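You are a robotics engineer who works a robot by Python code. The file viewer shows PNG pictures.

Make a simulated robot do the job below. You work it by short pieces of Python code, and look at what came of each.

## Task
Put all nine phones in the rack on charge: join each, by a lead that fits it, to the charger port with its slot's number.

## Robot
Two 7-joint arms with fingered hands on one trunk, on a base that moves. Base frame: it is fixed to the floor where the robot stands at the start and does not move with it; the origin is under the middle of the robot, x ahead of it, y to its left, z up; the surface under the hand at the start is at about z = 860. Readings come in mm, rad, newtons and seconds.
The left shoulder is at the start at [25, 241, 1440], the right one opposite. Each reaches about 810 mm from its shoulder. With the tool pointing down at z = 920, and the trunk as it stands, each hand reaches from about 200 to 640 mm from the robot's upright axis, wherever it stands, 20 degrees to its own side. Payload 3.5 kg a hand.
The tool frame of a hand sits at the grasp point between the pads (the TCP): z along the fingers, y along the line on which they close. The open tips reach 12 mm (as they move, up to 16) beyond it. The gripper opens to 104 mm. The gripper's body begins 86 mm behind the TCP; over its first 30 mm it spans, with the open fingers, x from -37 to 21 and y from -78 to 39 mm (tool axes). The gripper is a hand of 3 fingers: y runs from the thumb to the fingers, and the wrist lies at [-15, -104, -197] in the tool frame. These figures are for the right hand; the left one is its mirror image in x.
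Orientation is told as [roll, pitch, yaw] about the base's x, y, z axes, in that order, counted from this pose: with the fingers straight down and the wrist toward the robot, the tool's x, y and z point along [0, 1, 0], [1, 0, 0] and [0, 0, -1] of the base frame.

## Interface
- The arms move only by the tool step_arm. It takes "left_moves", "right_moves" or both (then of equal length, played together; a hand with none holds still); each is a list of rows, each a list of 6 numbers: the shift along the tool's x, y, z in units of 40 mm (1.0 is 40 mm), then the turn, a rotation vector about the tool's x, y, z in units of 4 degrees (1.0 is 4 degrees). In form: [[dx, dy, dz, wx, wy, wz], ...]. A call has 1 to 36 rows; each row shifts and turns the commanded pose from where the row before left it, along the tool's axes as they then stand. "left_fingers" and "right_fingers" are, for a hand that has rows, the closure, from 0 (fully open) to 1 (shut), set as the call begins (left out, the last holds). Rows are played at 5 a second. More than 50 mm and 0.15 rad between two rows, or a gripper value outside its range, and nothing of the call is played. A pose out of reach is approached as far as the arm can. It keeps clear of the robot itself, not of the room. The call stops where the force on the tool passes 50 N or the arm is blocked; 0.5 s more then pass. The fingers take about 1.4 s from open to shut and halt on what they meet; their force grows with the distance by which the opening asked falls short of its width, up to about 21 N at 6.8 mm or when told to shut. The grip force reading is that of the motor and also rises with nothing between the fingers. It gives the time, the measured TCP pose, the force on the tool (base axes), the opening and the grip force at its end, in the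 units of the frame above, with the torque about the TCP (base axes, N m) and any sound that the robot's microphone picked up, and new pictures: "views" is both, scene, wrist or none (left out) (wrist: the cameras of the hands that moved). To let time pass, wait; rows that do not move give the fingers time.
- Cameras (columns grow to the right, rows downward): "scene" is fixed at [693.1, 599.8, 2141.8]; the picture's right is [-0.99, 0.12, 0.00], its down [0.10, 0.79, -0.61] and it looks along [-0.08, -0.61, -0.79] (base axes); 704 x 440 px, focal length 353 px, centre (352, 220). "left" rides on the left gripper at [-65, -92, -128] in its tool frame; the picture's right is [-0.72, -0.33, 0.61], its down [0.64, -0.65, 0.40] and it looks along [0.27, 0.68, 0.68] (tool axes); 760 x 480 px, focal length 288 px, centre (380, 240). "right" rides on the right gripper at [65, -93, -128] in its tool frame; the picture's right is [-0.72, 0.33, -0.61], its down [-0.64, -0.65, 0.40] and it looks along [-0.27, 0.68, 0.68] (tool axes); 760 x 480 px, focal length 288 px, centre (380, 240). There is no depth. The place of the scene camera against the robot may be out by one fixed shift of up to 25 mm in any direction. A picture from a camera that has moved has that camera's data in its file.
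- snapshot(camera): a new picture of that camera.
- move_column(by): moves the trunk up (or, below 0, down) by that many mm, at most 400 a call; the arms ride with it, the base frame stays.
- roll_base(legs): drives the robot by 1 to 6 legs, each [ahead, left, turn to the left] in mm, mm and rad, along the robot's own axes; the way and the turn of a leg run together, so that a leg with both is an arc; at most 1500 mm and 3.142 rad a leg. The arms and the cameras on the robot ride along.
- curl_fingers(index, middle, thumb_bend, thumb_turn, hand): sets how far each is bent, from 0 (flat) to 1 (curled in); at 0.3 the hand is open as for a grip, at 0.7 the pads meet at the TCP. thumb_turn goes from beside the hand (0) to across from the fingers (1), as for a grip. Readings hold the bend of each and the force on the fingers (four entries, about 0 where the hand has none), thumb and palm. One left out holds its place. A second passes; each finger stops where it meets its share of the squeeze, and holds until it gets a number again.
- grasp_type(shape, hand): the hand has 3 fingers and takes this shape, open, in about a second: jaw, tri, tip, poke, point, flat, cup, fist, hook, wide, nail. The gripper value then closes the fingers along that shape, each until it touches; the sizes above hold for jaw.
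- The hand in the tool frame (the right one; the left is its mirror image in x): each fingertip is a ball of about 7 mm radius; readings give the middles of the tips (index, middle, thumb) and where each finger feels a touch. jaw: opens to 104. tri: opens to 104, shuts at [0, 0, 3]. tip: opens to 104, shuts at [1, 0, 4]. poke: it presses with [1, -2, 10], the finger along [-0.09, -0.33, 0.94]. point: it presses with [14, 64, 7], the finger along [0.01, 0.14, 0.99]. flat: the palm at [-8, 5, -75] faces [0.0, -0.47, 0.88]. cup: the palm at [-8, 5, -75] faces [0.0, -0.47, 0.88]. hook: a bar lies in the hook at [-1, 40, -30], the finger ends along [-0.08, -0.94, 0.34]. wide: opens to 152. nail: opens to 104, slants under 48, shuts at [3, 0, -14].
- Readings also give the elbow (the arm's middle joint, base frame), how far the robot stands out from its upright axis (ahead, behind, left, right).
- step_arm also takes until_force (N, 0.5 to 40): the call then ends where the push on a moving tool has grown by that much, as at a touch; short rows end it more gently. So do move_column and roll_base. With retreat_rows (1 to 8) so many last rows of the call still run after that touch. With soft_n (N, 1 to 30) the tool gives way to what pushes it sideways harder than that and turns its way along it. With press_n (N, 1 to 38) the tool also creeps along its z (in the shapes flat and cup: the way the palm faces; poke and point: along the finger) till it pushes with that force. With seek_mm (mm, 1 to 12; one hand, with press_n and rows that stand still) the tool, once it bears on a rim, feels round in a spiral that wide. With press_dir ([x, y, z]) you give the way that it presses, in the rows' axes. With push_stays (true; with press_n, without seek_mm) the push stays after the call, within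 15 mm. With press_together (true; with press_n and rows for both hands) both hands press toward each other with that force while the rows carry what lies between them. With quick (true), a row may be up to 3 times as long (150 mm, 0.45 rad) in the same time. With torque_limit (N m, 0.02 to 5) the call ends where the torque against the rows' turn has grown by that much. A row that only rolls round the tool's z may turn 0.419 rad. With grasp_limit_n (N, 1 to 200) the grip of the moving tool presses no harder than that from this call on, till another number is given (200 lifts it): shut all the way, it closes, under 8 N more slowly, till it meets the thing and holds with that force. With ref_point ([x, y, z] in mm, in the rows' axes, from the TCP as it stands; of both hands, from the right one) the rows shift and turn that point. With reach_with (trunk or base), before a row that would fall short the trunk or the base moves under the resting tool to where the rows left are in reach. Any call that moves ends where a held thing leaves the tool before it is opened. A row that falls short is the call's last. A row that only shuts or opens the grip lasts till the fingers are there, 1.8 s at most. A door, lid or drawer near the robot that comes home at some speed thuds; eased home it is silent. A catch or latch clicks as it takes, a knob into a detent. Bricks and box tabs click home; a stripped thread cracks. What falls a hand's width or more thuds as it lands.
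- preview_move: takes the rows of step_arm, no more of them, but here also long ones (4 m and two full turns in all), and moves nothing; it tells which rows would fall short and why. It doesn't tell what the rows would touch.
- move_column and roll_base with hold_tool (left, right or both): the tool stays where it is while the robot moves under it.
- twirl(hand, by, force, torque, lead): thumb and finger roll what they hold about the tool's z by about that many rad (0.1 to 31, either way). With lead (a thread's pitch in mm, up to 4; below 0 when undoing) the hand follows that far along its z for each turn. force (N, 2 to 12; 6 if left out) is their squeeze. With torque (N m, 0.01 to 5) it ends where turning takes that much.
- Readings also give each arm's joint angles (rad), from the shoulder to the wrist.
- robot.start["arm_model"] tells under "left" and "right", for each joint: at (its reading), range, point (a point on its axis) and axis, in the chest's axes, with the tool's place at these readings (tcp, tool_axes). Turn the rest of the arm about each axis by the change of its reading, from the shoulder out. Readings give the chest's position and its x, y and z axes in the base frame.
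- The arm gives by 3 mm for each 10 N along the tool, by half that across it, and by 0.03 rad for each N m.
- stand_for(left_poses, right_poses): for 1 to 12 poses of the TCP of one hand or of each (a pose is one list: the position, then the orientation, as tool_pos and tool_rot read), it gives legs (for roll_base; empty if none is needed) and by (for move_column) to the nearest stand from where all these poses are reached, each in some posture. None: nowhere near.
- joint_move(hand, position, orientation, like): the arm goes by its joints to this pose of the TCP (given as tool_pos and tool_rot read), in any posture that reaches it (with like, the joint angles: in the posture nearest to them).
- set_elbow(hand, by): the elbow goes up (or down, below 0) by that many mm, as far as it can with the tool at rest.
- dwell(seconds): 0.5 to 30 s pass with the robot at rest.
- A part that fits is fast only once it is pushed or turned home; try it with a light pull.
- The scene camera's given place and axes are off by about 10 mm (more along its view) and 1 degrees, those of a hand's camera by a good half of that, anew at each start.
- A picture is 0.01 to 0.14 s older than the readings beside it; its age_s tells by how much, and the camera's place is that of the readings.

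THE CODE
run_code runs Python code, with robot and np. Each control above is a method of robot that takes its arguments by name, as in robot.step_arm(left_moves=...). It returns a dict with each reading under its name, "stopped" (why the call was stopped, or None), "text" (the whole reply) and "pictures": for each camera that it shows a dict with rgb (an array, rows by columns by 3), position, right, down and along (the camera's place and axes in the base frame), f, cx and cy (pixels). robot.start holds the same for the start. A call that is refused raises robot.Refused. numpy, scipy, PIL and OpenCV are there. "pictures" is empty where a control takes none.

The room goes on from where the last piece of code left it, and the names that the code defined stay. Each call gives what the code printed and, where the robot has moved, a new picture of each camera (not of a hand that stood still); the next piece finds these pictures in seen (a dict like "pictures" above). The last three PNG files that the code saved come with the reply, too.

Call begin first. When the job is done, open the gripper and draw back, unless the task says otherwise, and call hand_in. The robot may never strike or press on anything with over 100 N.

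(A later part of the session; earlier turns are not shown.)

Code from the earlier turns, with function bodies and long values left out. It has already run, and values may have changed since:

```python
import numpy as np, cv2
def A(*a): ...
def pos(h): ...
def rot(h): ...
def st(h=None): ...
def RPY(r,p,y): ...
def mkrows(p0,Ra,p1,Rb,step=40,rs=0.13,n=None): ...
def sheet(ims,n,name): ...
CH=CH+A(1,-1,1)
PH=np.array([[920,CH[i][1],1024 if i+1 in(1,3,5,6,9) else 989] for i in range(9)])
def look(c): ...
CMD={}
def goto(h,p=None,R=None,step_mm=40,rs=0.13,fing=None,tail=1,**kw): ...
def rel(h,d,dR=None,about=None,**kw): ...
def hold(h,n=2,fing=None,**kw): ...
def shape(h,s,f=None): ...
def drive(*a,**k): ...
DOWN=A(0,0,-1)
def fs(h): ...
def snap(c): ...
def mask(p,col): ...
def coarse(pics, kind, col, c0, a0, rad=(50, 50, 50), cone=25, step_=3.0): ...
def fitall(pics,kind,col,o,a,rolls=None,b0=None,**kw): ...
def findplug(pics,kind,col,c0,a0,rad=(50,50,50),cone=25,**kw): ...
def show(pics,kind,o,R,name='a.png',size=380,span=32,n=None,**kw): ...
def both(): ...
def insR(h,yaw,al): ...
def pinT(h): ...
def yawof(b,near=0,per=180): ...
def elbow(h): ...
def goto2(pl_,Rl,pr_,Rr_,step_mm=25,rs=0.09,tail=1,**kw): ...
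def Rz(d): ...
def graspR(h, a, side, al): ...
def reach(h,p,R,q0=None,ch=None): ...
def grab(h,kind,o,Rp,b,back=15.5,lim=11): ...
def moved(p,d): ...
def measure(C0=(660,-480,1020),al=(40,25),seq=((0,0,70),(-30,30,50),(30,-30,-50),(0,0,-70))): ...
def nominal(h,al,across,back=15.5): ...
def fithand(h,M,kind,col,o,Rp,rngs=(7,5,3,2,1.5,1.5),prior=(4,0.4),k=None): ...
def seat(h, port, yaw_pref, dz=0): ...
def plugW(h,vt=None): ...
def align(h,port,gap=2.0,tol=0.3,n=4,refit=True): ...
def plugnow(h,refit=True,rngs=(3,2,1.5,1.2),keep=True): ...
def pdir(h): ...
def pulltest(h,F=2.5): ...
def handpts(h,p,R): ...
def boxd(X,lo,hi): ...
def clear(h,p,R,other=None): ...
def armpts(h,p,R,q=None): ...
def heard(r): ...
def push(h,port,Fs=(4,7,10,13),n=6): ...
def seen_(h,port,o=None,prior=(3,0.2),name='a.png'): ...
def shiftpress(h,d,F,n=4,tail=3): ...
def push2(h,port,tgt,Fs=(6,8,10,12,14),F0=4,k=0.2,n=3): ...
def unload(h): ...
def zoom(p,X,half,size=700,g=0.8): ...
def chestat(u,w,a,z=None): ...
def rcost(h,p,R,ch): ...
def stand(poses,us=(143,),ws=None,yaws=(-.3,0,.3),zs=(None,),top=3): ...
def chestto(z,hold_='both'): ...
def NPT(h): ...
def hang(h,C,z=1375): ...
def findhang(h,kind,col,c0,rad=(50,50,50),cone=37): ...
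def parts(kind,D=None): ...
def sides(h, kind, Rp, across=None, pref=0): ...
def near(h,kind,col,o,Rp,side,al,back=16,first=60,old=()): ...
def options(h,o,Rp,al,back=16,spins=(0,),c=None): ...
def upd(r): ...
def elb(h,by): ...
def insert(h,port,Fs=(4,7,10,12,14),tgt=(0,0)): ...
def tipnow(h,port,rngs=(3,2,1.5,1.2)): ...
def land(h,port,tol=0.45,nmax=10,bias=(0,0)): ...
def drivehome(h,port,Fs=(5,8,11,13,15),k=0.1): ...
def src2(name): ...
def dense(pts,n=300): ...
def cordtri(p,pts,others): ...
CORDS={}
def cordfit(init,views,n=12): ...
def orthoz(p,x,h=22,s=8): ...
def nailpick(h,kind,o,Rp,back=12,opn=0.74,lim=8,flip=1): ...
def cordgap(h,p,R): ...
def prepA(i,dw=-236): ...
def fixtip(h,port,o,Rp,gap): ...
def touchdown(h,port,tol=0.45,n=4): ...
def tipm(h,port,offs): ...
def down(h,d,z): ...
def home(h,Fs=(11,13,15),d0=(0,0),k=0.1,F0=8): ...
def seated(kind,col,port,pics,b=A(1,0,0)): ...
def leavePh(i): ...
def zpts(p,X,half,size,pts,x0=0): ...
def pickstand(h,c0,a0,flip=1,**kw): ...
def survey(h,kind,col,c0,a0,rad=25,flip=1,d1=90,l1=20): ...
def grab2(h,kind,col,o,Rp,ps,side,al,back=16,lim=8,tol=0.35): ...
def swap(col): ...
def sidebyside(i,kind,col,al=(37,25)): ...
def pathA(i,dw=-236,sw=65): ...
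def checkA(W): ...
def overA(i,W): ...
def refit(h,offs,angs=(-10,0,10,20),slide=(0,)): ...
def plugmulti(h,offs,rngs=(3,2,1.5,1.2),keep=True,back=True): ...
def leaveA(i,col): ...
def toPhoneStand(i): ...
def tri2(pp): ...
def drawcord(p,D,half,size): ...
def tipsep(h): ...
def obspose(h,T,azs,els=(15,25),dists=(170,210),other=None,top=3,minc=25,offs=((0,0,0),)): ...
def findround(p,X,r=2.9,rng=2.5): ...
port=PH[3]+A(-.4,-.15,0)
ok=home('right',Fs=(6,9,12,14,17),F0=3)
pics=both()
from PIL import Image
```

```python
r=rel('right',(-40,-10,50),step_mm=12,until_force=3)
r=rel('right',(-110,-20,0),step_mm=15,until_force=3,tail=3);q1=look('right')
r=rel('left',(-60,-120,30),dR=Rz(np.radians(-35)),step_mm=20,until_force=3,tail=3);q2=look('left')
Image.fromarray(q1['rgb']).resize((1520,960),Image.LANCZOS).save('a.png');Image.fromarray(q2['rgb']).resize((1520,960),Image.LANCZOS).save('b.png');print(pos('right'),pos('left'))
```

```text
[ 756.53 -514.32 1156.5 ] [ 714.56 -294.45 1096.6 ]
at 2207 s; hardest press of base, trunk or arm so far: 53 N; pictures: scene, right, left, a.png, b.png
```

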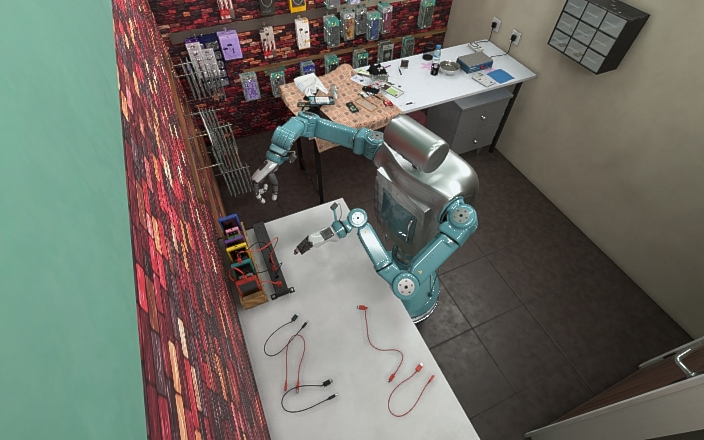

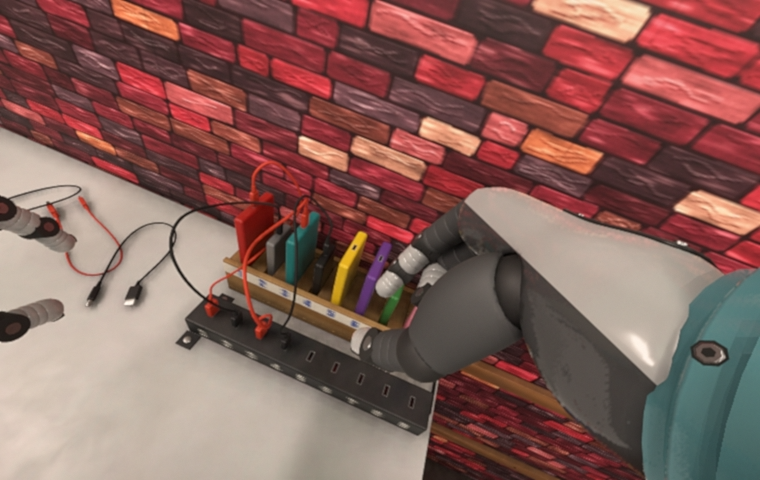

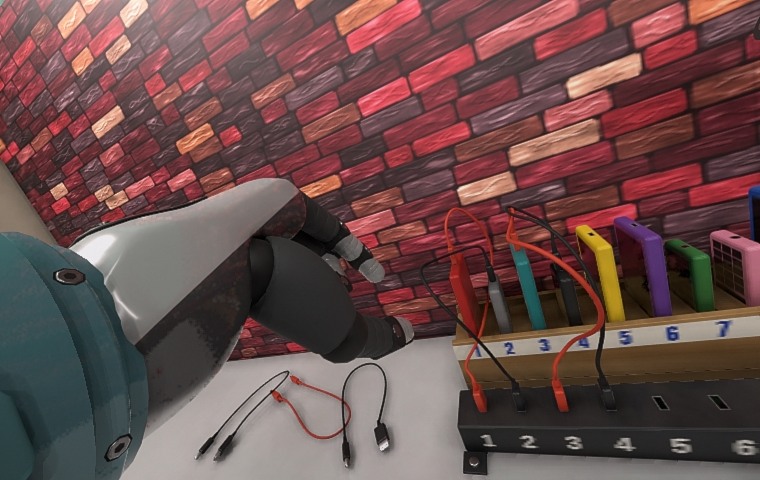

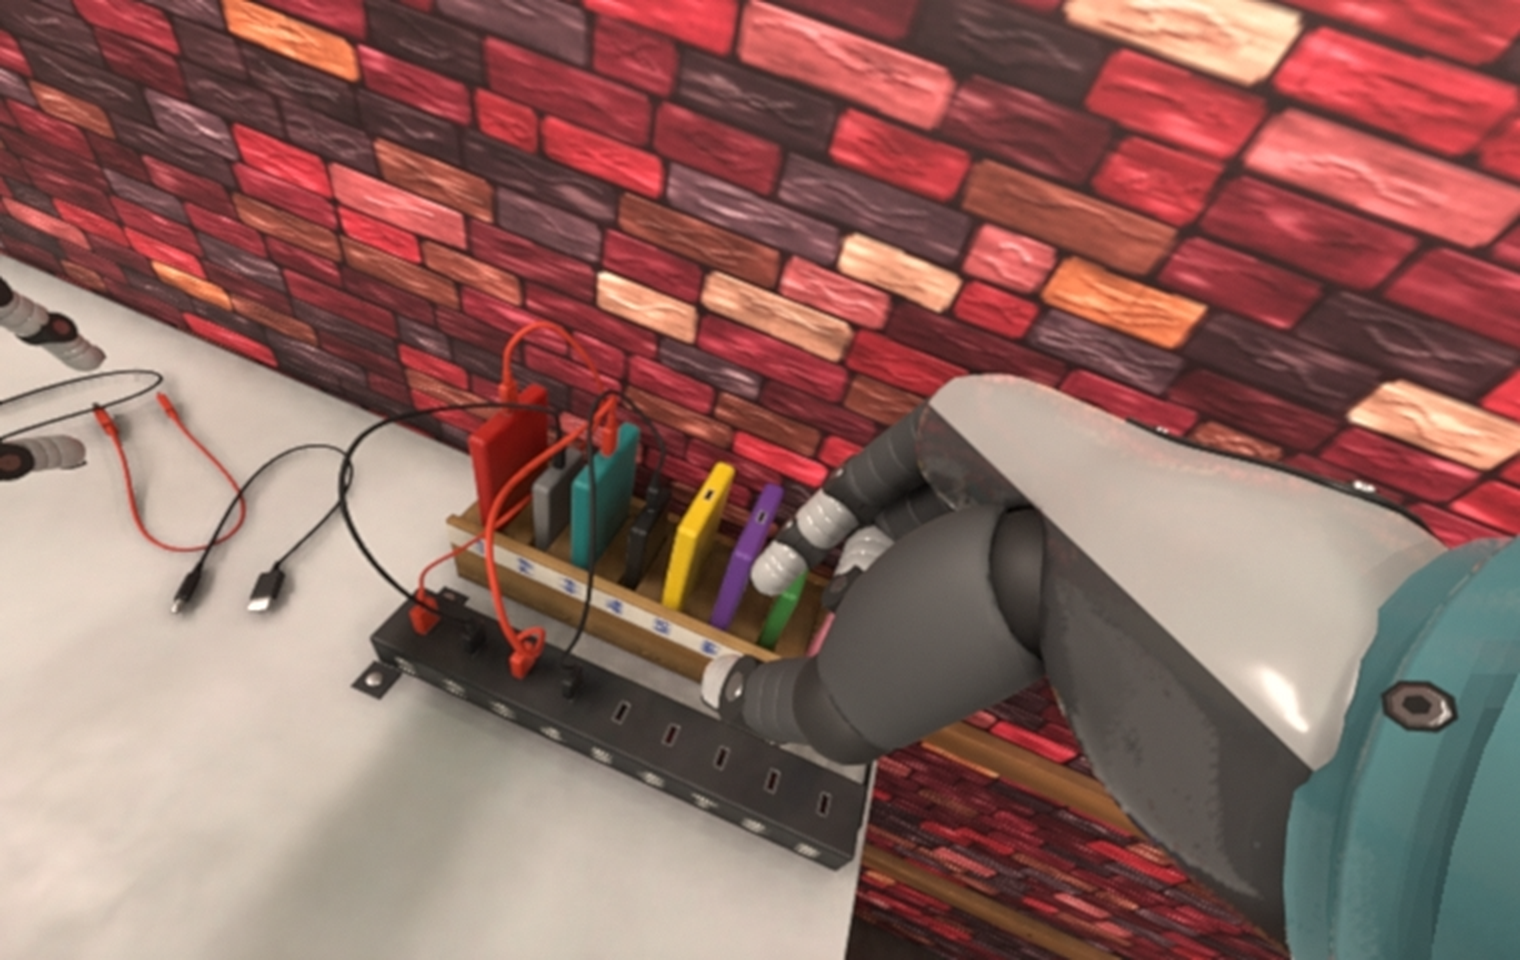

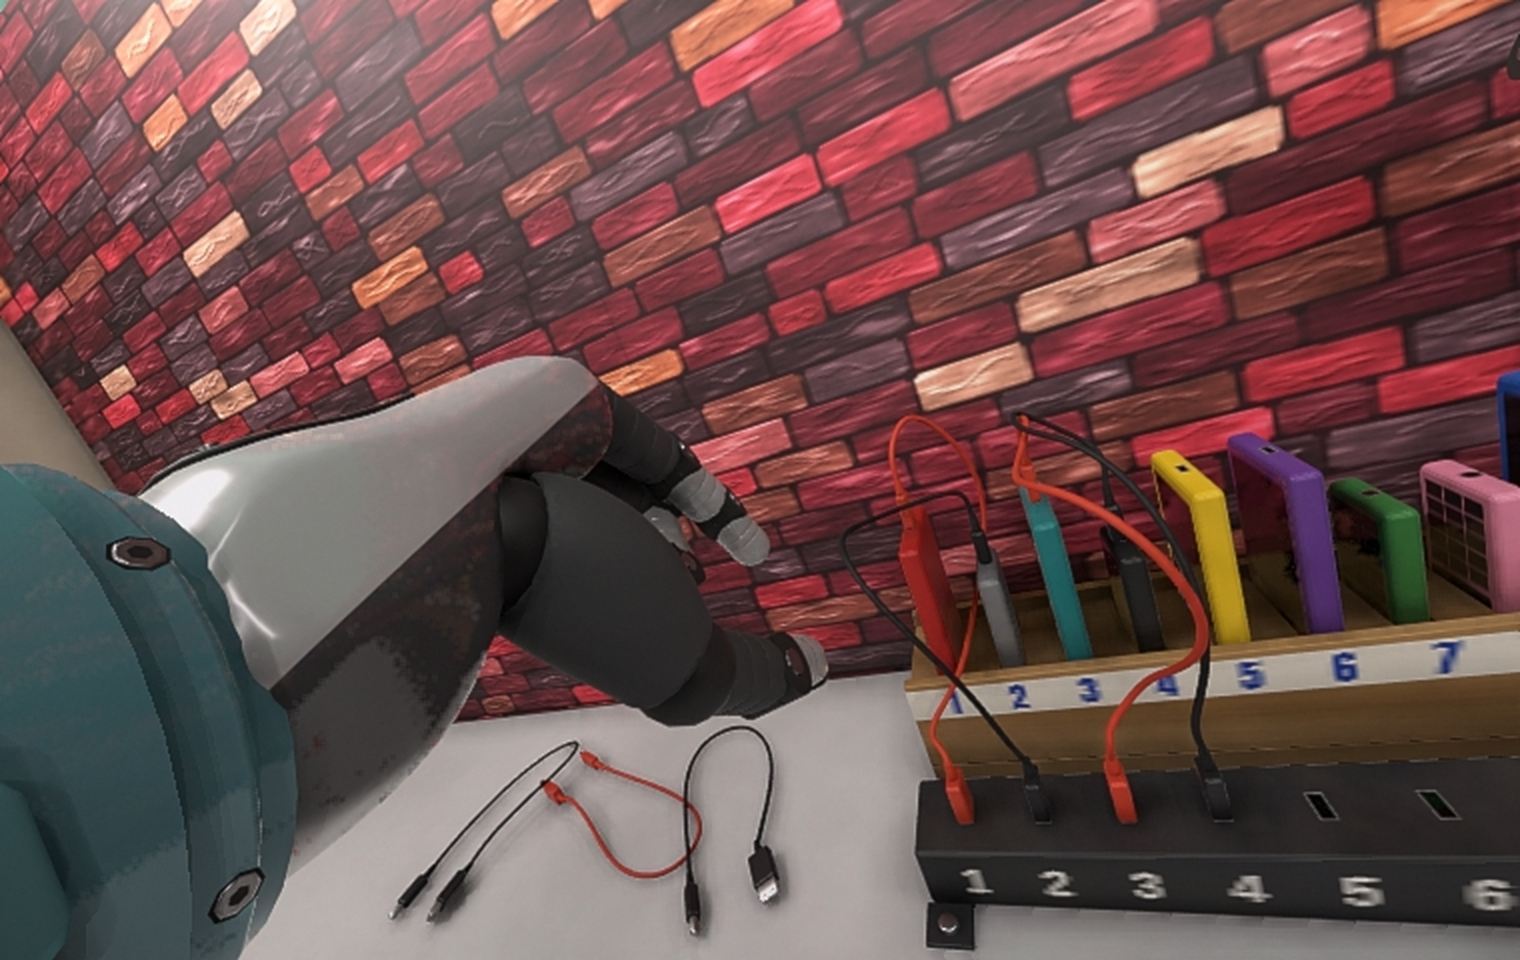

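```python
l1=np.array([(572,660),(582,630),(590,580),(594,520),(592,470),(596,420),(612,395),(635,400),(655,430),(661,465)])/2
l2=np.array([(1205,755),(1196,720),(1203,680),(1206,640),(1195,585),(1165,530),(1125,480),(1075,440),(1015,413),(1095,458),(1108,480)])/2
l3=np.array([(422,955),(422,800),(427,650),(440,585),(470,535),(500,522),(545,545),(580,590),(587,630)])/2
init=[CH[3]+A(0,0,33),(815,-420,980),(825,-415,1040),(860,-395,1080),(905,-378,1090),(925,-395,1080),(922,-418,1050),PH[3]+A(0,0,32)]
CORDS[4]=cordfit(init,[(q1,l1),(q2,l2),(pics[1],l3)],14);print(CORDS[4].round())
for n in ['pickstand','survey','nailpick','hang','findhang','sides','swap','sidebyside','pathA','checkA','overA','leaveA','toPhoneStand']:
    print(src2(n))
```

```text
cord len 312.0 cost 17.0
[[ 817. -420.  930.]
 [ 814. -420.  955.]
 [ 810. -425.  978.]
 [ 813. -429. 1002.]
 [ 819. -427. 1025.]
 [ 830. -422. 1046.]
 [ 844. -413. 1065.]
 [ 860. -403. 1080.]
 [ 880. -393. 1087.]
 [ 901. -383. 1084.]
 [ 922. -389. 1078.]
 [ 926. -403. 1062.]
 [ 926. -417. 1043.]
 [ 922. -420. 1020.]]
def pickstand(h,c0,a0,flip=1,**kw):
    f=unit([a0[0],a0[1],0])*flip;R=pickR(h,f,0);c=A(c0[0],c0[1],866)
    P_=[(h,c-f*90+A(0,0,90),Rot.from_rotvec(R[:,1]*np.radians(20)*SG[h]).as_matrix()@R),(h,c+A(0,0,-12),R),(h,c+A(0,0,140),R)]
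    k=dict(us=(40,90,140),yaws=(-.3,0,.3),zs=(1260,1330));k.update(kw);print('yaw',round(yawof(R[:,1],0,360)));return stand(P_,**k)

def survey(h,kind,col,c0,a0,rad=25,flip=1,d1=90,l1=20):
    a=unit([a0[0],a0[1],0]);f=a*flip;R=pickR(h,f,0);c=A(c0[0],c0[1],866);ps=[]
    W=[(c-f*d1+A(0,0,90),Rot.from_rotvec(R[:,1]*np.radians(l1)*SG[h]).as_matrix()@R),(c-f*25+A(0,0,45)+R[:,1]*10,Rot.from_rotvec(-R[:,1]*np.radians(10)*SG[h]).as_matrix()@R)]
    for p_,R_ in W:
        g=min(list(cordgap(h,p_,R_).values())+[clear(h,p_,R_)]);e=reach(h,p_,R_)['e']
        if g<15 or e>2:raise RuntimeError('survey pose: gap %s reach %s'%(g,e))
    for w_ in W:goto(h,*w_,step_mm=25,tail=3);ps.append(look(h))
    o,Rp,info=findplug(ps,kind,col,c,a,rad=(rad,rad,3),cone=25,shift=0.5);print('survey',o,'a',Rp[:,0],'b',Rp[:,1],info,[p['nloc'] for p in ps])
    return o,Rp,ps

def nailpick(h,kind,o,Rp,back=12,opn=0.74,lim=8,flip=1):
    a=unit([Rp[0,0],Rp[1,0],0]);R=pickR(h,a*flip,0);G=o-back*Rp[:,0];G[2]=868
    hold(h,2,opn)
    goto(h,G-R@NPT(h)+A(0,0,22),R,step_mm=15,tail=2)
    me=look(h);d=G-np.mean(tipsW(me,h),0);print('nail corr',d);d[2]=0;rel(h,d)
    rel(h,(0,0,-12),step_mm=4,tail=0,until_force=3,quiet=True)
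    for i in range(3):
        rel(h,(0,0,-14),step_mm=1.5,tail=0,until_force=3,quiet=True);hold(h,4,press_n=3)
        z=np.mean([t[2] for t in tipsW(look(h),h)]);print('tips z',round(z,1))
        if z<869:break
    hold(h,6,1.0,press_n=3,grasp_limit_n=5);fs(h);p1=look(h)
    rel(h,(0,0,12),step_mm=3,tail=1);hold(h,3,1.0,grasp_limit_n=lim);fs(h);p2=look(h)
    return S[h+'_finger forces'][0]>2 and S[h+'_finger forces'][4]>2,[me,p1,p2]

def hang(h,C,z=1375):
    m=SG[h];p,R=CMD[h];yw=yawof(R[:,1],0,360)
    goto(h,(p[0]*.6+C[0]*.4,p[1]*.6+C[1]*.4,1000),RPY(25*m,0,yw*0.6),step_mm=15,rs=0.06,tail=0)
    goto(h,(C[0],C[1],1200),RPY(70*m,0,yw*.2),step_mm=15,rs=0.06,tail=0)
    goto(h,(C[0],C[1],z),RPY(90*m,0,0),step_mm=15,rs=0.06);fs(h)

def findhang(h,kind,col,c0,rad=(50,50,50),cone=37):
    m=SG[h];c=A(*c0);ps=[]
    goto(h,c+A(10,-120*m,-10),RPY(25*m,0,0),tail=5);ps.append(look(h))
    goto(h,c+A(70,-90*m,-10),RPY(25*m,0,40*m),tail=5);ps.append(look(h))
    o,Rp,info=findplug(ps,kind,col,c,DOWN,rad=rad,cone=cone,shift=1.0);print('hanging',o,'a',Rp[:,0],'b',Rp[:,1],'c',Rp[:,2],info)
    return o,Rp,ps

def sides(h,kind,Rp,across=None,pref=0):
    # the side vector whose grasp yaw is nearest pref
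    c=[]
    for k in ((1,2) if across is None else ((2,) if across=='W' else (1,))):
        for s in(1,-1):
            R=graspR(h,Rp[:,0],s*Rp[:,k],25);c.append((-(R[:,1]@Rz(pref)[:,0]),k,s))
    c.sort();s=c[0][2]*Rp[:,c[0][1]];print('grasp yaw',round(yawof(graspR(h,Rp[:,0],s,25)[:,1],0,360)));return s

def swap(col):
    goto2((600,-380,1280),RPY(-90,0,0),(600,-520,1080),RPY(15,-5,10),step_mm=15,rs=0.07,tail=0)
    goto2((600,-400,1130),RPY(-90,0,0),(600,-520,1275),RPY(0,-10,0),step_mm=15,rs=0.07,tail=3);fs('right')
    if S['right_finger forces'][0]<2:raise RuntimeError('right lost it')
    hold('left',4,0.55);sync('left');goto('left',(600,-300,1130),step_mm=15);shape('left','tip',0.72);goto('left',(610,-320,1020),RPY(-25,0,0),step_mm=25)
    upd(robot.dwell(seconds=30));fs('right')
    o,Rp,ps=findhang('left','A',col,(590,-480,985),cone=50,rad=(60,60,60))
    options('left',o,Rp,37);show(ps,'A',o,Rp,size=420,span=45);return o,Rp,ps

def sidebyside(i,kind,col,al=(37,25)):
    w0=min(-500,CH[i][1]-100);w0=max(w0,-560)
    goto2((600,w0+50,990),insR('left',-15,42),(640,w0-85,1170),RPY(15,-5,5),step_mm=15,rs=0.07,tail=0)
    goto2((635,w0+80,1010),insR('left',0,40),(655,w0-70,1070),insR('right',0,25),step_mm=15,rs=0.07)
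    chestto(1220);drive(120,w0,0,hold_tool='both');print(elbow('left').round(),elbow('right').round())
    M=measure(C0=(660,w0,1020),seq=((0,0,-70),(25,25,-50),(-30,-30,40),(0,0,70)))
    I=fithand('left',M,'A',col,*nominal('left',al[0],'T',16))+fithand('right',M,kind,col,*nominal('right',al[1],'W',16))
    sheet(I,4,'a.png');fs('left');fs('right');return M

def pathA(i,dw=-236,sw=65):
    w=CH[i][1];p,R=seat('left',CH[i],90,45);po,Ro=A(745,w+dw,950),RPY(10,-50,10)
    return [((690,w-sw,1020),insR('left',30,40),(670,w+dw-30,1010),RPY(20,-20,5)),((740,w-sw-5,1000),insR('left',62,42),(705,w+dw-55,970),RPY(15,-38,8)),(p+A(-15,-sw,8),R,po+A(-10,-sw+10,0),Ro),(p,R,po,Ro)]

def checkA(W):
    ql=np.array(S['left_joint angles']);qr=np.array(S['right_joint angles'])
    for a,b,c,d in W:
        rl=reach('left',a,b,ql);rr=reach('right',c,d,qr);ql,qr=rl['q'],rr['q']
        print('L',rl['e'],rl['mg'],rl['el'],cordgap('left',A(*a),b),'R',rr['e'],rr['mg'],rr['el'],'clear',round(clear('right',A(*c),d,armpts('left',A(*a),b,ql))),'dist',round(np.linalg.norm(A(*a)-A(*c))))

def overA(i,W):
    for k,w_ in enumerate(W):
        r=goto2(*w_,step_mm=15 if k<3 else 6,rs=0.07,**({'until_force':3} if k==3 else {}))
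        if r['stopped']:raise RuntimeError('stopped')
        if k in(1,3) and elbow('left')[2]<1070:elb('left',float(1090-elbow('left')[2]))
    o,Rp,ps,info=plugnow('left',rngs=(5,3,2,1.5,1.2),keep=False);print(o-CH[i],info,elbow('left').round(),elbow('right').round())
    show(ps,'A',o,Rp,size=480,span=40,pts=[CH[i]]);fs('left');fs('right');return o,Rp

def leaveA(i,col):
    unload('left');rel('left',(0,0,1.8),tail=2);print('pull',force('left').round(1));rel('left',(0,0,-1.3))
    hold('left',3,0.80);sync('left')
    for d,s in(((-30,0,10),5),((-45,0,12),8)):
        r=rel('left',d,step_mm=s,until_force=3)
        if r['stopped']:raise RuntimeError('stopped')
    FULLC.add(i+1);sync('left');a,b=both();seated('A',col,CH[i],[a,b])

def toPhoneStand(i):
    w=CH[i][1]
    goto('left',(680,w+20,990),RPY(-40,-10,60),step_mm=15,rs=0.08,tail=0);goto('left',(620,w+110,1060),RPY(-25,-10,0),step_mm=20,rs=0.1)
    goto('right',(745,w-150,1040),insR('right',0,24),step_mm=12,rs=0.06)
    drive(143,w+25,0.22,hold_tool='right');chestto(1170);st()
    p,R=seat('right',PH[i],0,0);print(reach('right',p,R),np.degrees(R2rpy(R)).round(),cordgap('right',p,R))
at 2207 s; hardest press of base, trunk or arm so far: 53 N; pictures: none, as the robot has not moved
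```

```python
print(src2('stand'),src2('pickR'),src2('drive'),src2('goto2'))
st()
sc=snap('scene') 
print(pickstand('left',(560,-110),(.87,-.48),ws=(-400,-300,-200)))
print(pickstand('left',(470,170),(-.9,-.4),flip=-1,ws=(-200,-100,0)))
```

```text
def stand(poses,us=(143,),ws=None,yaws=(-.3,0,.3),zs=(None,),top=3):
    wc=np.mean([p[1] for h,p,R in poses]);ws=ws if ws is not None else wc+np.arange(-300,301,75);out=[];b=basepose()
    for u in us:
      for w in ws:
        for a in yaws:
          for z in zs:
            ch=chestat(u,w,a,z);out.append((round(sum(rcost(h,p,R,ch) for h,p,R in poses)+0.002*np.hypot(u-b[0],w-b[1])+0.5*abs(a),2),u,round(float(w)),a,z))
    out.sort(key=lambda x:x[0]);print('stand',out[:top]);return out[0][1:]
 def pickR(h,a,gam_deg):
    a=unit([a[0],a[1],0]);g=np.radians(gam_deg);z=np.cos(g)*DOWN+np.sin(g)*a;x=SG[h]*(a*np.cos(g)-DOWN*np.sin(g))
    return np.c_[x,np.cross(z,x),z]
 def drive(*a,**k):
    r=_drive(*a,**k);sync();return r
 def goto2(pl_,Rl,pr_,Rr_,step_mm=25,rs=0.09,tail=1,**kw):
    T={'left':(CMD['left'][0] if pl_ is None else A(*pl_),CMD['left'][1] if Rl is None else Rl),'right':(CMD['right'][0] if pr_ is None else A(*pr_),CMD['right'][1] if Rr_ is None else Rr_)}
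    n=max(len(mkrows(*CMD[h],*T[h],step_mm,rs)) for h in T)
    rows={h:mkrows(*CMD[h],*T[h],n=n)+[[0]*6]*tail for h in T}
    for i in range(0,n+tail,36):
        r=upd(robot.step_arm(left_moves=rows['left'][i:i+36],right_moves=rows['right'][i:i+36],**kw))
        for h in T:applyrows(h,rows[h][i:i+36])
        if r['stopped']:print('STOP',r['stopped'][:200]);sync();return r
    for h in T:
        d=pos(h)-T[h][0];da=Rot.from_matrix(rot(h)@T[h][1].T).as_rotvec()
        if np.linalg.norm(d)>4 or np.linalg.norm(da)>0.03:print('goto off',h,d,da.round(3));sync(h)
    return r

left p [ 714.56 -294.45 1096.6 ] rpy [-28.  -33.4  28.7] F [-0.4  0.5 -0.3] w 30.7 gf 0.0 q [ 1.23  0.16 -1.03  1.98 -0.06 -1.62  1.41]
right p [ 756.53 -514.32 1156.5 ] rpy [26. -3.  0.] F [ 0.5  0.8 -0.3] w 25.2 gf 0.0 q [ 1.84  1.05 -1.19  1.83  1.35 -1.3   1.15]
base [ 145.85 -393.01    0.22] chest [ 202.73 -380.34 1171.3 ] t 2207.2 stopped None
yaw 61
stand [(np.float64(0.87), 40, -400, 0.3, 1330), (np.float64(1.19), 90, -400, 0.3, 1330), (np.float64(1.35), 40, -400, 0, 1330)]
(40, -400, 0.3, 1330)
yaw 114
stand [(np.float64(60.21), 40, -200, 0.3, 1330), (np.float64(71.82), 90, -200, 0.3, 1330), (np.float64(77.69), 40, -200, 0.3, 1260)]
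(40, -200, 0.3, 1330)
at 2207 s; hardest press of base, trunk or arm so far: 53 N; pictures: none, as the robot has not moved
```

```python
goto2((640,-250,1080),RPY(-20,-15,30),(620,-620,1130),RPY(25,0,0),step_mm=20,rs=0.08)
chestto(1330);drive(40,-400,0.3);st()
shape('left','nail',0.74)
o,Rp,ps=survey('left','A','red',(560,-110),(.87,-.48))
show(ps,'A',o,Rp,size=480,span=60)
```

```text
left p [ 521.7  -216.89 1076.  ] rpy [-19.9 -14.8  34.8] F [ 0.3  0.2 -0.6] w 30.7 gf 0.1 q [ 0.96  0.37 -1.19  1.96  0.09 -1.57  1.62]
right p [ 533.1  -586.11 1127.3 ] rpy [25.1 -0.1  4.8] F [0.1 0.9 0.1] w 25.2 gf 0.1 q [ 1.49  1.61 -1.55  2.27  1.15 -0.78  1.18]
base [  44.58 -400.65    0.3 ] chest [  58.58 -393.09 1326.8 ] t 2214.4 stopped None
survey [ 569.09 -113.48  864.27] a [ 0.87 -0.49  0.01] b [-0.49 -0.87  0.03] {'n': 231, 'med': 0.18, 'good': 212, 'sh': [[0.3, 0.1], [-0.1, 0.2]], 'alt': [212, 212, 212, 184], 'coarse': 0.99} [0, 0]
at 2222 s; hardest press of base, trunk or arm so far: 53 N; pictures: scene, right, left, a.png
```

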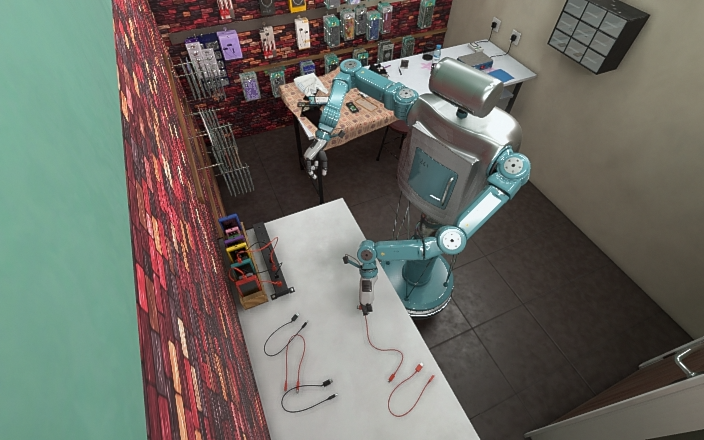

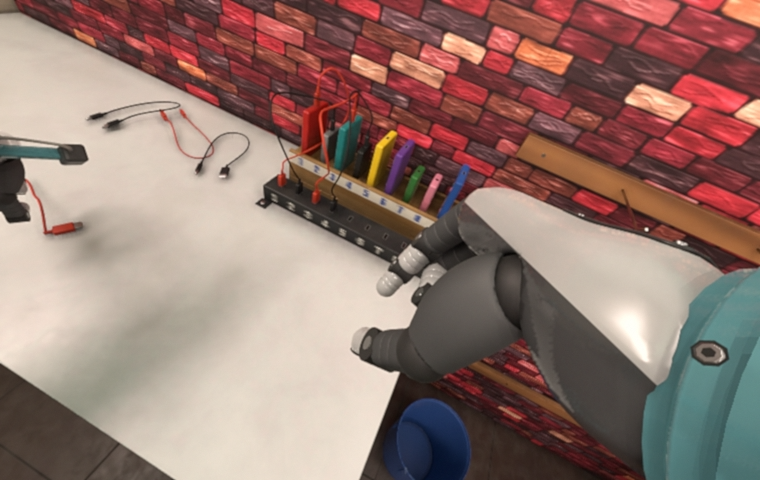

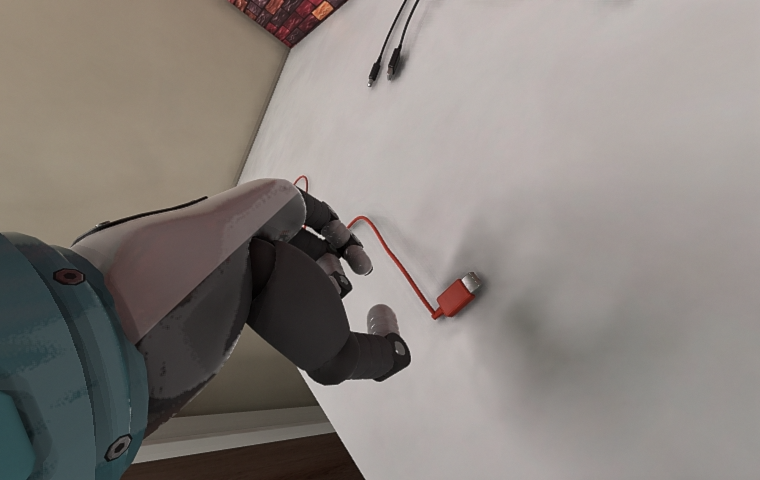

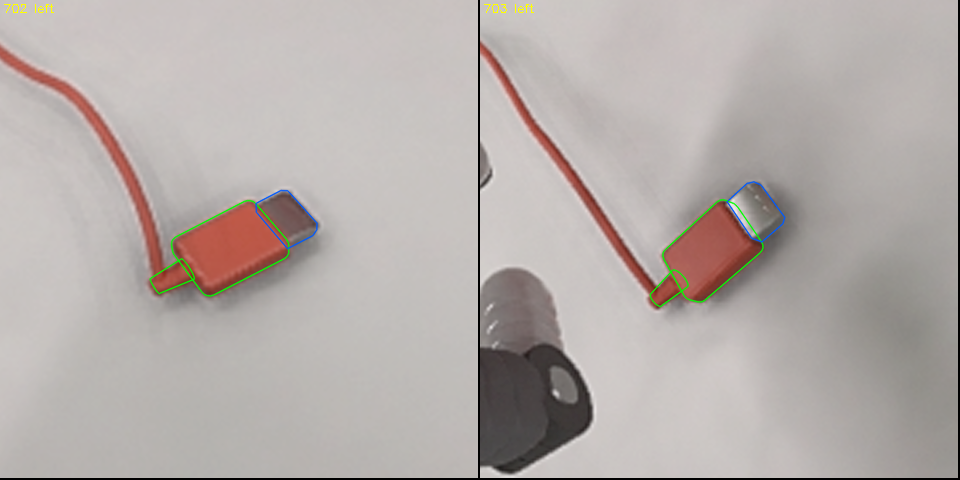

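```python
ok,pp=nailpick('left','A',o,Rp,back=11,opn=0.78);print(ok)
if ok:hold('left',2,1.0,grasp_limit_n=10);fs('left')
G=pos('left');sheet([zoom(p,G,50,400) for p in pp],3,'a.png')
```

```text
nail corr [  0.66   1.18 -19.97]
tips z 866.7
left w 13.2 gf 4.5 ff [6.5, 0.1, 0.0, 0.1, 5.5, 0.1] tips [[-3.1, 13.1, -14.0], [8.7, -3.8, -53.6], [-2.6, -15.0, -15.5]] touch ['left_touch: [[-5.4, 10.1, -12.0], -, [-0.5, -9.8, -12.8]]'] F [0.7 0.2 3.9]
left w 11.2 gf 7.9 ff [7.5, 0.1, 0.1, 0.0, 7.6, 0.0] tips [[-3.2, 12.1, -13.1], [8.4, -2.9, -58.3], [-2.6, -15.0, -15.5]] touch ['left_touch: [[-3.2, 7.4, -11.2], -, [-0.3, -9.2, -13.2]]'] F [-1.4  0.9  0. ]
True
left w 10.2 gf 10.4 ff [9.7, 0.0, 0.0, 0.0, 9.7, 0.1] tips [[-3.2, 12.1, -13.1], [8.9, -1.9, -58.1], [-2.3, -13.6, -14.9]] touch ['left_touch: [[-2.3, 7.0, -12.6], -, [-0.9, -9.2, -13.6]]'] F [-0.3 -0.1 -0.1]
at 2234 s; hardest press of base, trunk or arm so far: 53 N; pictures: scene, left, a.png
```

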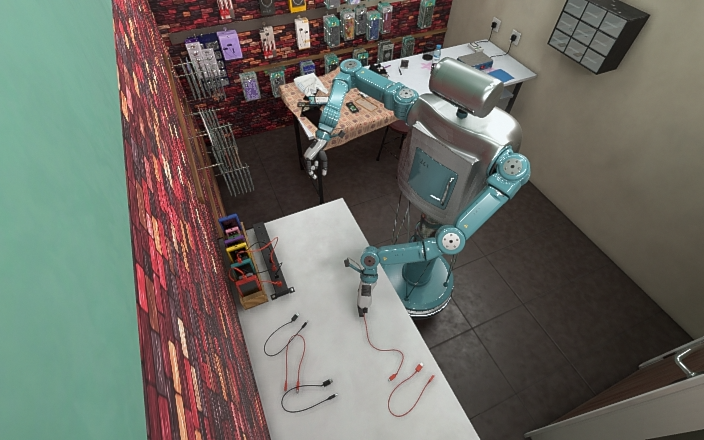

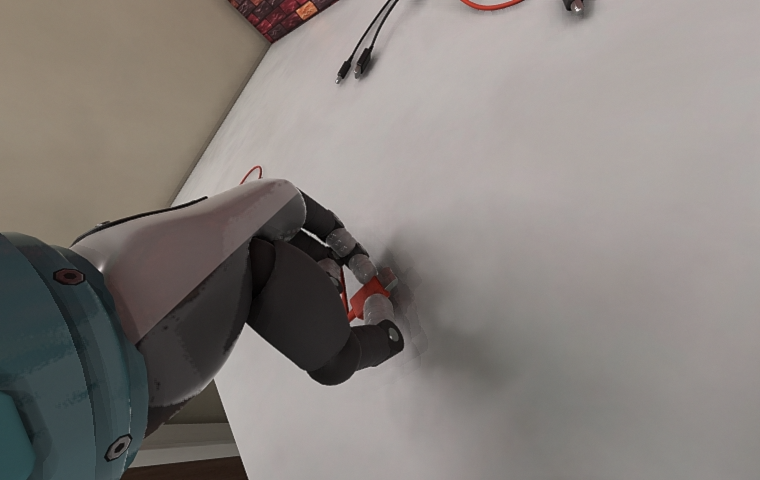

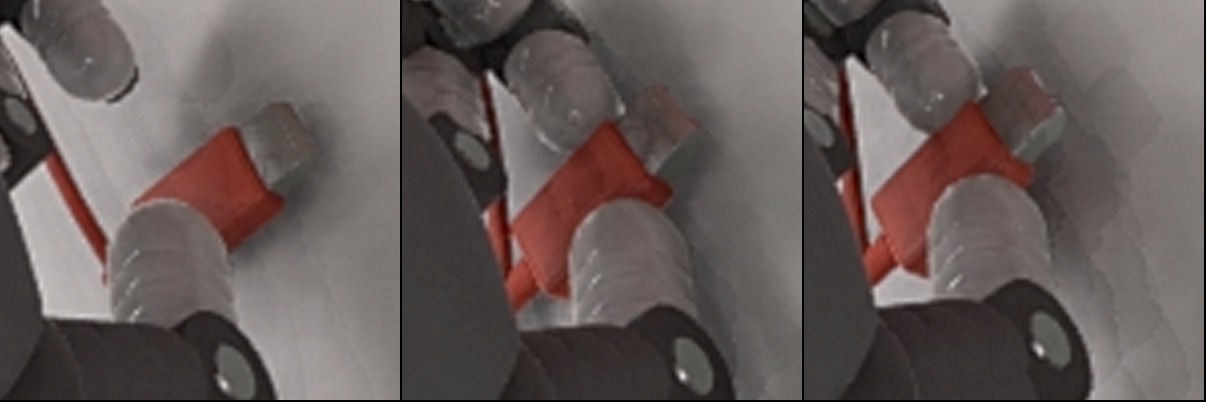

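```python
def tohang(kind,col,wait=45):
    rel('left',(0,0,80),step_mm=10,tail=0);fs('left')
    drive(70,-400,0);shape('right','tip',0.72);goto('right',(600,-680,1020),RPY(25,0,0),step_mm=25)
    hang('left',(590,-500),z=1375 if col=='red' else 1355)
    upd(robot.dwell(seconds=30));upd(robot.dwell(seconds=wait-30));fs('left')
    o,Rp,ps=findhang('right',kind,col,(590,-500,1000));options('right',o,Rp,25);show(ps,kind,o,Rp,size=420,span=45);return o,Rp,ps
o,Rp,ps=tohang('C','red')
```

```text
left w 10.2 gf 10.0 ff [10.1, 0.1, 0.0, 0.0, 10.1, 0.0] tips [[-3.2, 12.1, -13.1], [8.9, -1.9, -58.1], [-2.3, -13.6, -14.9]] touch ['left_touch: [[-3.1, 6.9, -12.5], -, [-1.7, -8.2, -13.5]]'] F [-0.2  0.2  0.2]
left w 10.0 gf 9.4 ff [10.0, 0.1, 0.1, 0.1, 9.9, 0.0] tips [[-3.2, 12.1, -13.1], [8.9, -1.9, -58.1], [-2.3, -13.6, -14.9]] touch ['left_touch: [[-3.0, 7.2, -11.9], -, [-1.4, -9.3, -12.1]]'] F [-0.1 -0.8  0.2]
left w 10.1 gf 10.0 ff [10.1, 0.1, 0.0, 0.1, 10.5, 0.0] tips [[-3.8, 11.2, -13.7], [8.9, -1.9, -58.1], [-2.2, -14.6, -15.1]] touch ['left_touch: [[-2.6, 6.9, -13.1], -, [-2.8, -9.2, -14.5]]'] F [ 0.1 -0.1 -0.6]
hanging [ 586.45 -494.42  992.92] a [ 0.02  0.   -1.  ] b [-0.45 -0.89 -0.01] c [-0.89  0.45 -0.02] {'n': 169, 'med': 0.21, 'good': 125, 'sh': [[0.6, 0.1], [-1.4, 0.2]], 'alt': [125, 125, 93, 73], 'coarse': 0.93}
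spin 0 k 2 s 1 across W rpy [24. -1. 63.] cord dir [ 0.41  0.01 -0.91] e 0.0 mg 0.8 el [ 372. -745. 1235.] wr [ 622. -632. 1182.]
spin 0 k 1 s -1 across T rpy [ 26.  -1. -27.] cord dir [ 0.43  0.02 -0.9 ] e 0.0 mg 0.63 el [ 316. -783. 1165.] wr [ 446. -535. 1178.]
at 2301 s; hardest press of base, trunk or arm so far: 53 N; pictures: scene, right, left, a.png
```

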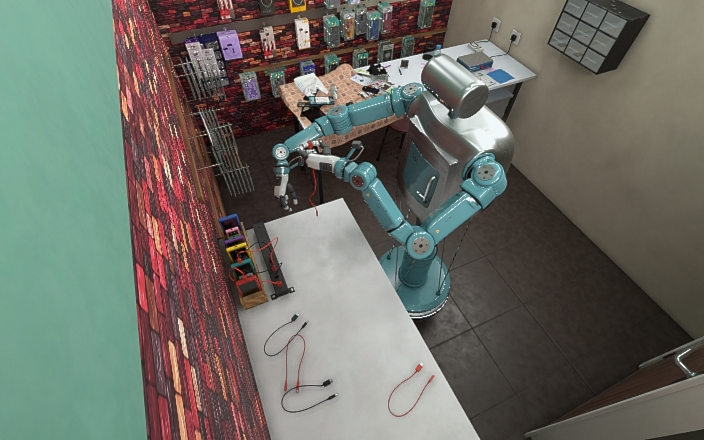

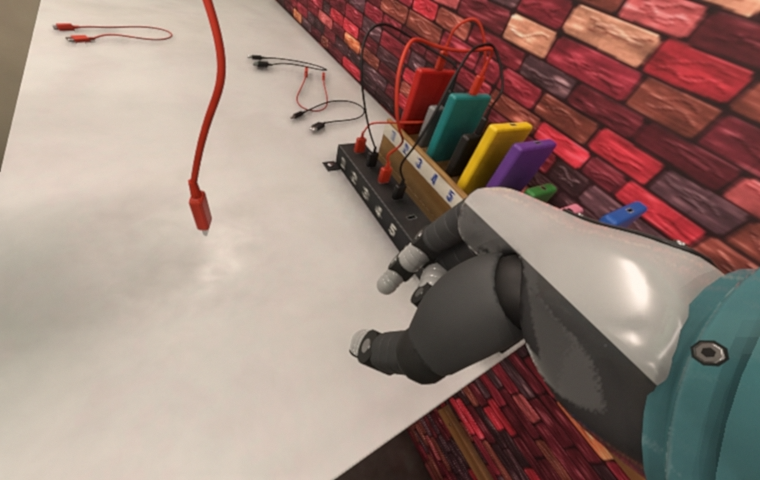

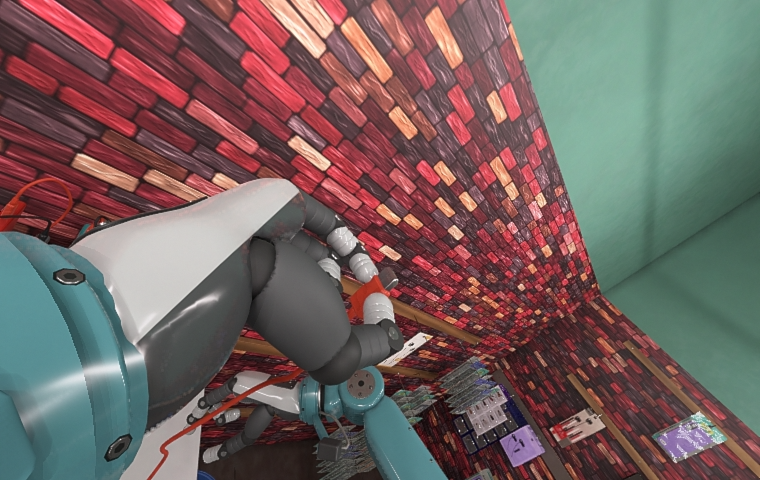

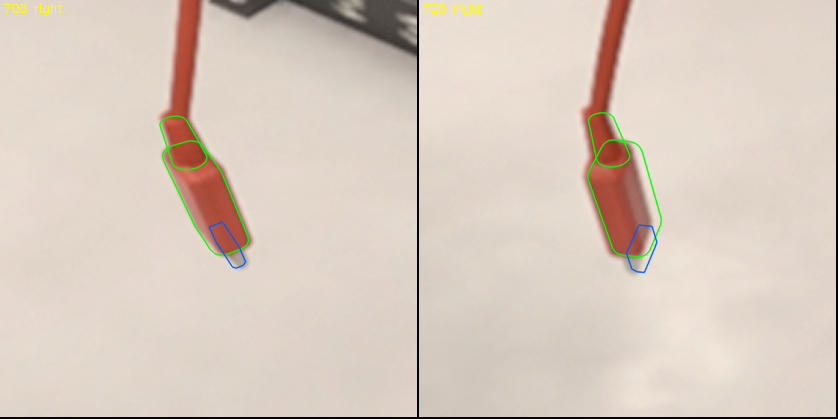

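```python
upd(robot.dwell(seconds=20));ps=[look('right')]
goto('right',A(660,-540,985),RPY(25,0,65),step_mm=20,tail=5);ps.append(look('right'))
goto('right',A(620,-600,985),RPY(25,0,20),step_mm=20,tail=5);ps.append(look('right'))
o,Rp,info=findplug(ps,'C','red',o,DOWN,rad=(10,10,10),cone=15,shift=1.0);print(o,Rp.T,info);options('right',o,Rp,25);show(ps,'C',o,Rp,size=420,span=35);fs('left')
```

```text
SHORT right [ -0.17 -36.26   4.6 ] stops so far: 2
goto off right [ -0.17 -36.26   4.6 ] [ 0.    0.   -0.33]
[ 585.79 -492.38  991.18] [[ 0.   -0.01 -1.  ]
 [-0.28 -0.96  0.01]
 [-0.96  0.28 -0.  ]] {'n': 285, 'med': 0.25, 'good': 216, 'sh': [[-1.5, 0.2], [-2.0, -0.2], [2.1, -0.2]], 'alt': [216, 178, 131, 113], 'coarse': 0.81}
spin 0 k 2 s 1 across W rpy [25.  0. 74.] cord dir [ 0.42 -0.01 -0.91] e 0.0 mg 0.66 el [ 390. -700. 1243.] wr [ 650. -618. 1180.]
spin 0 k 2 s -1 across W rpy [  25.   -0. -106.] cord dir [ 0.42  0.01 -0.91] e 12.1 mg 0.03 el [ 285. -519. 1114.] wr [ 516. -372. 1173.]
spin 0 k 1 s -1 across T rpy [ 25.  -0. -16.] cord dir [ 0.42  0.   -0.91] e 0.0 mg 0.65 el [ 325. -801. 1195.] wr [ 459. -556. 1180.]
left w 10.1 gf 10.0 ff [10.2, 0.0, 0.0, 0.0, 10.5, 0.0] tips [[-3.8, 11.2, -13.7], [8.9, -1.9, -58.1], [-2.2, -14.6, -15.1]] touch ['left_touch: [[-3.1, 6.9, -12.6], -, [-2.2, -8.7, -15.3]]'] F [-0.4  0.2 -0.3]
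at 2324 s; hardest press of base, trunk or arm so far: 53 N; pictures: scene, right, a.png
```

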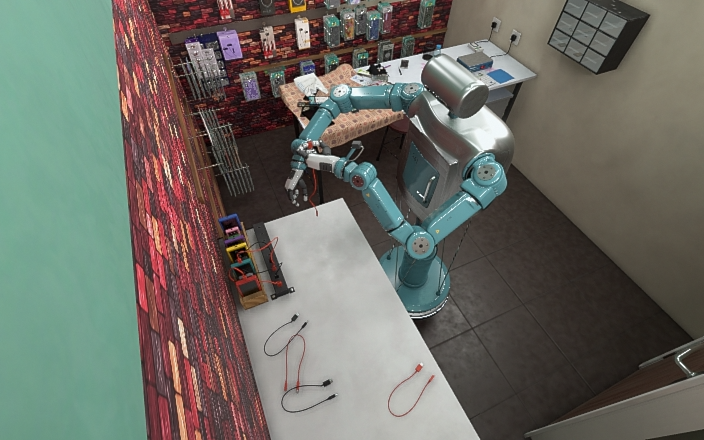

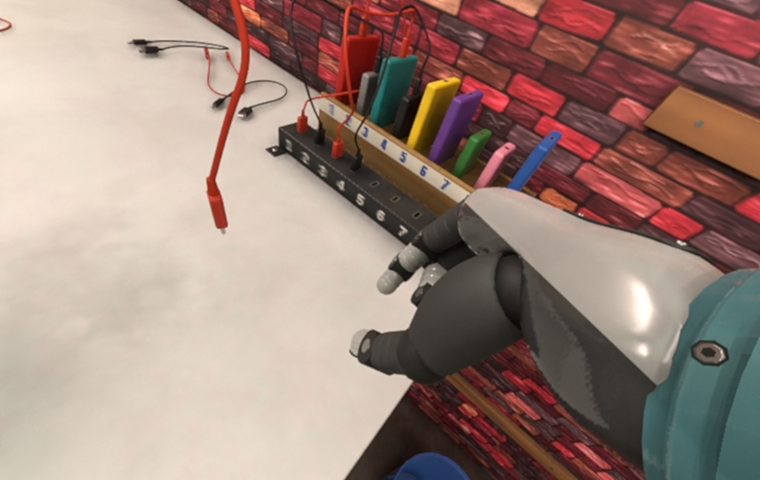

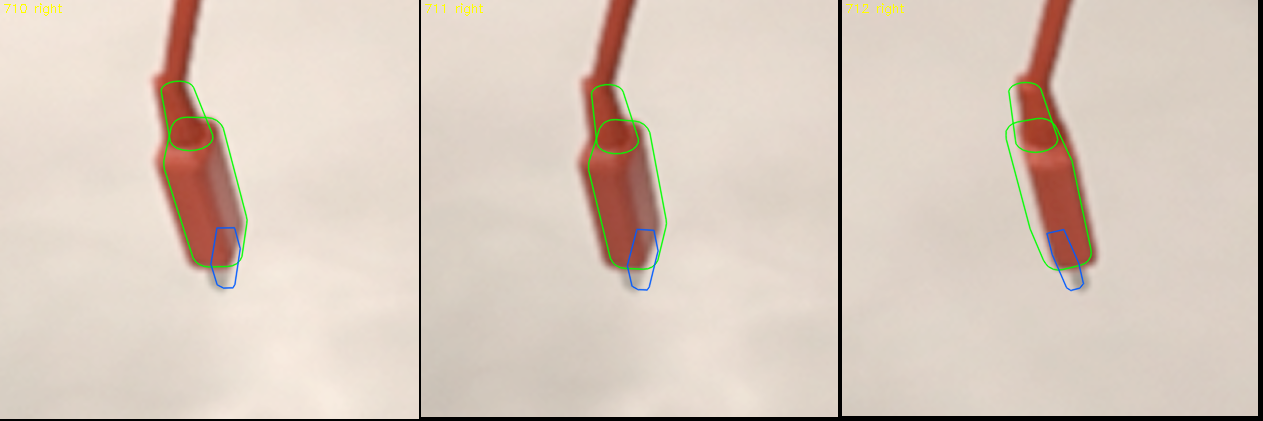

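```python
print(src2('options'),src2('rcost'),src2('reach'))
s=sides('right','C',Rp,across='W',pref=1.2);R=graspR('right',Rp[:,0],s,24);G=o-15.5*Rp[:,0]
for tgt in (G-R@pinT('right')-s*45,G-R@pinT('right')):
    rows=mkrows(*CMD['right'],tgt,R,40,0.13);print(robot.preview_move(right_moves=rows)['text'][:700])
st()
```

```text
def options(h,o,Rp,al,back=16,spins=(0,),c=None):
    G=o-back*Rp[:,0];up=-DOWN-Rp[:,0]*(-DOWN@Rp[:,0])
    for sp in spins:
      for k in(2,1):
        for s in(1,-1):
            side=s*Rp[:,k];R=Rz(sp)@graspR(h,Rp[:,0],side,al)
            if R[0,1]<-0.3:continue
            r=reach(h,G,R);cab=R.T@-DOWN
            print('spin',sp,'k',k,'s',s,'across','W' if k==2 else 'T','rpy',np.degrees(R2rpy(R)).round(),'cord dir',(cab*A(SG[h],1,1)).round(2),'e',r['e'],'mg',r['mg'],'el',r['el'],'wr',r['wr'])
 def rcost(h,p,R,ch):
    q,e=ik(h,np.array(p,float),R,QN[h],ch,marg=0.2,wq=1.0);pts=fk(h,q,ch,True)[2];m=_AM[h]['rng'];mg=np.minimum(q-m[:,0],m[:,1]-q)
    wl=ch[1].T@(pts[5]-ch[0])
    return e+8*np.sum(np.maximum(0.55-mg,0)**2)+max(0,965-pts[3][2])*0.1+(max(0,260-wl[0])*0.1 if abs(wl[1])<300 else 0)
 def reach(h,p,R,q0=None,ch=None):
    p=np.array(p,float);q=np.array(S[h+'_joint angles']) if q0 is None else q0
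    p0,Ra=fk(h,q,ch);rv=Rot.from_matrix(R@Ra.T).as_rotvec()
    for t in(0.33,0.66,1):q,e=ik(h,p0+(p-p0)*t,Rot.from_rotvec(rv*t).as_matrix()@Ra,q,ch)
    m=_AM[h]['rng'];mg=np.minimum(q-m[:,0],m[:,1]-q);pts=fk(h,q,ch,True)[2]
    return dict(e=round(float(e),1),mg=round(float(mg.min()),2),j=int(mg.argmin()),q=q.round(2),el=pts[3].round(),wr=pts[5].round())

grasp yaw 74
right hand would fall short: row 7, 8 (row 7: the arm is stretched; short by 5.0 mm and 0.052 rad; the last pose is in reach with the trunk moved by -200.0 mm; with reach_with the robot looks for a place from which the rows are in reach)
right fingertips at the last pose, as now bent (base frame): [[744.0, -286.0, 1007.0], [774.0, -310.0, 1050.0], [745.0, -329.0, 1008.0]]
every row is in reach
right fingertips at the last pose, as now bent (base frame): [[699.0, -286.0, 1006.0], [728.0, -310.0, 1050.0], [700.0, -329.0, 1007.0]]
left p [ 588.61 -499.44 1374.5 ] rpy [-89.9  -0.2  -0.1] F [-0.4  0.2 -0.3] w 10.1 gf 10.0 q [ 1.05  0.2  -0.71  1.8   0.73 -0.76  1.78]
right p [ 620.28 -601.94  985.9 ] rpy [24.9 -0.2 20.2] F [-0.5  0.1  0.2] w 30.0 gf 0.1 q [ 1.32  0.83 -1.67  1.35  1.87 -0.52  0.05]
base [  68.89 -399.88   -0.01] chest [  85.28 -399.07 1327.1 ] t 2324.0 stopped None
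at 2324 s; hardest press of base, trunk or arm so far: 53 N; pictures: scene
```

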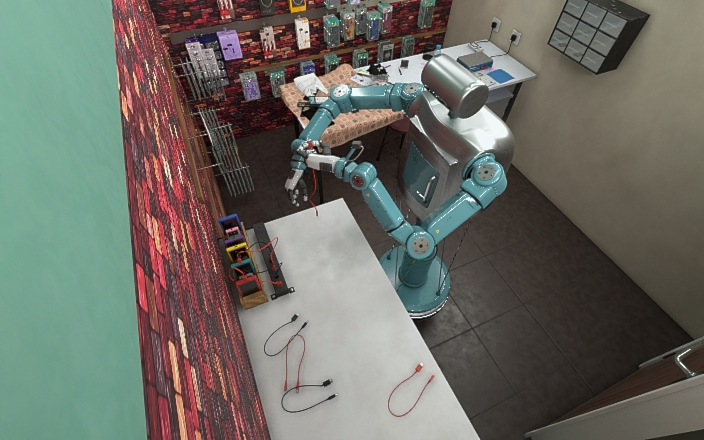

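```python
drive(130,-430,0,hold_tool='left');upd(robot.dwell(seconds=25));ps=[look('right')]
goto('right',A(660,-540,985),RPY(25,0,65),step_mm=20,tail=5);ps.append(look('right'))
o,Rp,info=findplug(ps,'C','red',o,DOWN,rad=(12,12,10),cone=15,shift=1.0);print(o,Rp.T,info)
show(ps,'C',o,Rp,size=420,span=35,fn='b.png') if 'fn' in show.__code__.co_varnames else None
s=sides('right','C',Rp,across='W',pref=1.2)
ok=grab2('right','C','red',o,Rp,ps,s,24,back=15.5,lim=8);print(ok,tipsep('right'))
```

```text
[ 584.81 -493.54  992.58] [[ 0.   -0.02 -1.  ]
 [-0.29 -0.96  0.02]
 [-0.96  0.29 -0.01]] {'n': 242, 'med': 0.17, 'good': 228, 'sh': [[0.3, -0.4], [-1.2, 0.3]], 'alt': [228, 90, 87, 79], 'coarse': 0.86}
grasp yaw 73
views {'n': 355, 'med': 0.21, 'good': 288, 'sh': [[-0.5, -0.4], [-1.2, -0.2], [-0.5, 1.0], [0.1, 0.7]]}
off [ 8.71 -0.67  4.97] moved [ 0.5 -0.5 -1. ] {'n': 64, 'med': 0.62, 'good': 31}
off [-0.88 -0.37  0.54] moved [ 0.8 -0.8 -0.6] {'n': 37, 'med': 0.15, 'good': 25}
off [ 0.19 -0.26  0.15] moved [ 0.8 -0.7 -0.4] {'n': 31, 'med': 0.11, 'good': 26}
right w 0.1 gf 2.5 ff [4.4, 0.1, 0.0, 0.0, 4.4, 0.0] tips [[0.8, 4.2, 4.3], [-9.3, -3.3, -53.5], [0.0, -7.4, 4.2]] touch ['right_touch: [[1.1, 2.0, 4.5], -, [1.2, -5.6, 3.6]]'] F [ 1.1 -0.2  0.4]
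right w 0.1 gf 7.6 ff [9.2, 0.1, 0.0, 0.0, 9.3, 0.0] tips [[2.7, 3.4, 4.6], [-8.5, -3.3, -58.4], [-0.9, -5.7, 3.2]] touch ['right_touch: [[0.9, 3.7, 4.0], -, [0.1, -4.2, 3.4]]'] F [ 0.7  0.4 -0.2]
True 9.885848471426213
at 2364 s; hardest press of base, trunk or arm so far: 53 N; pictures: scene, right, a.png
```

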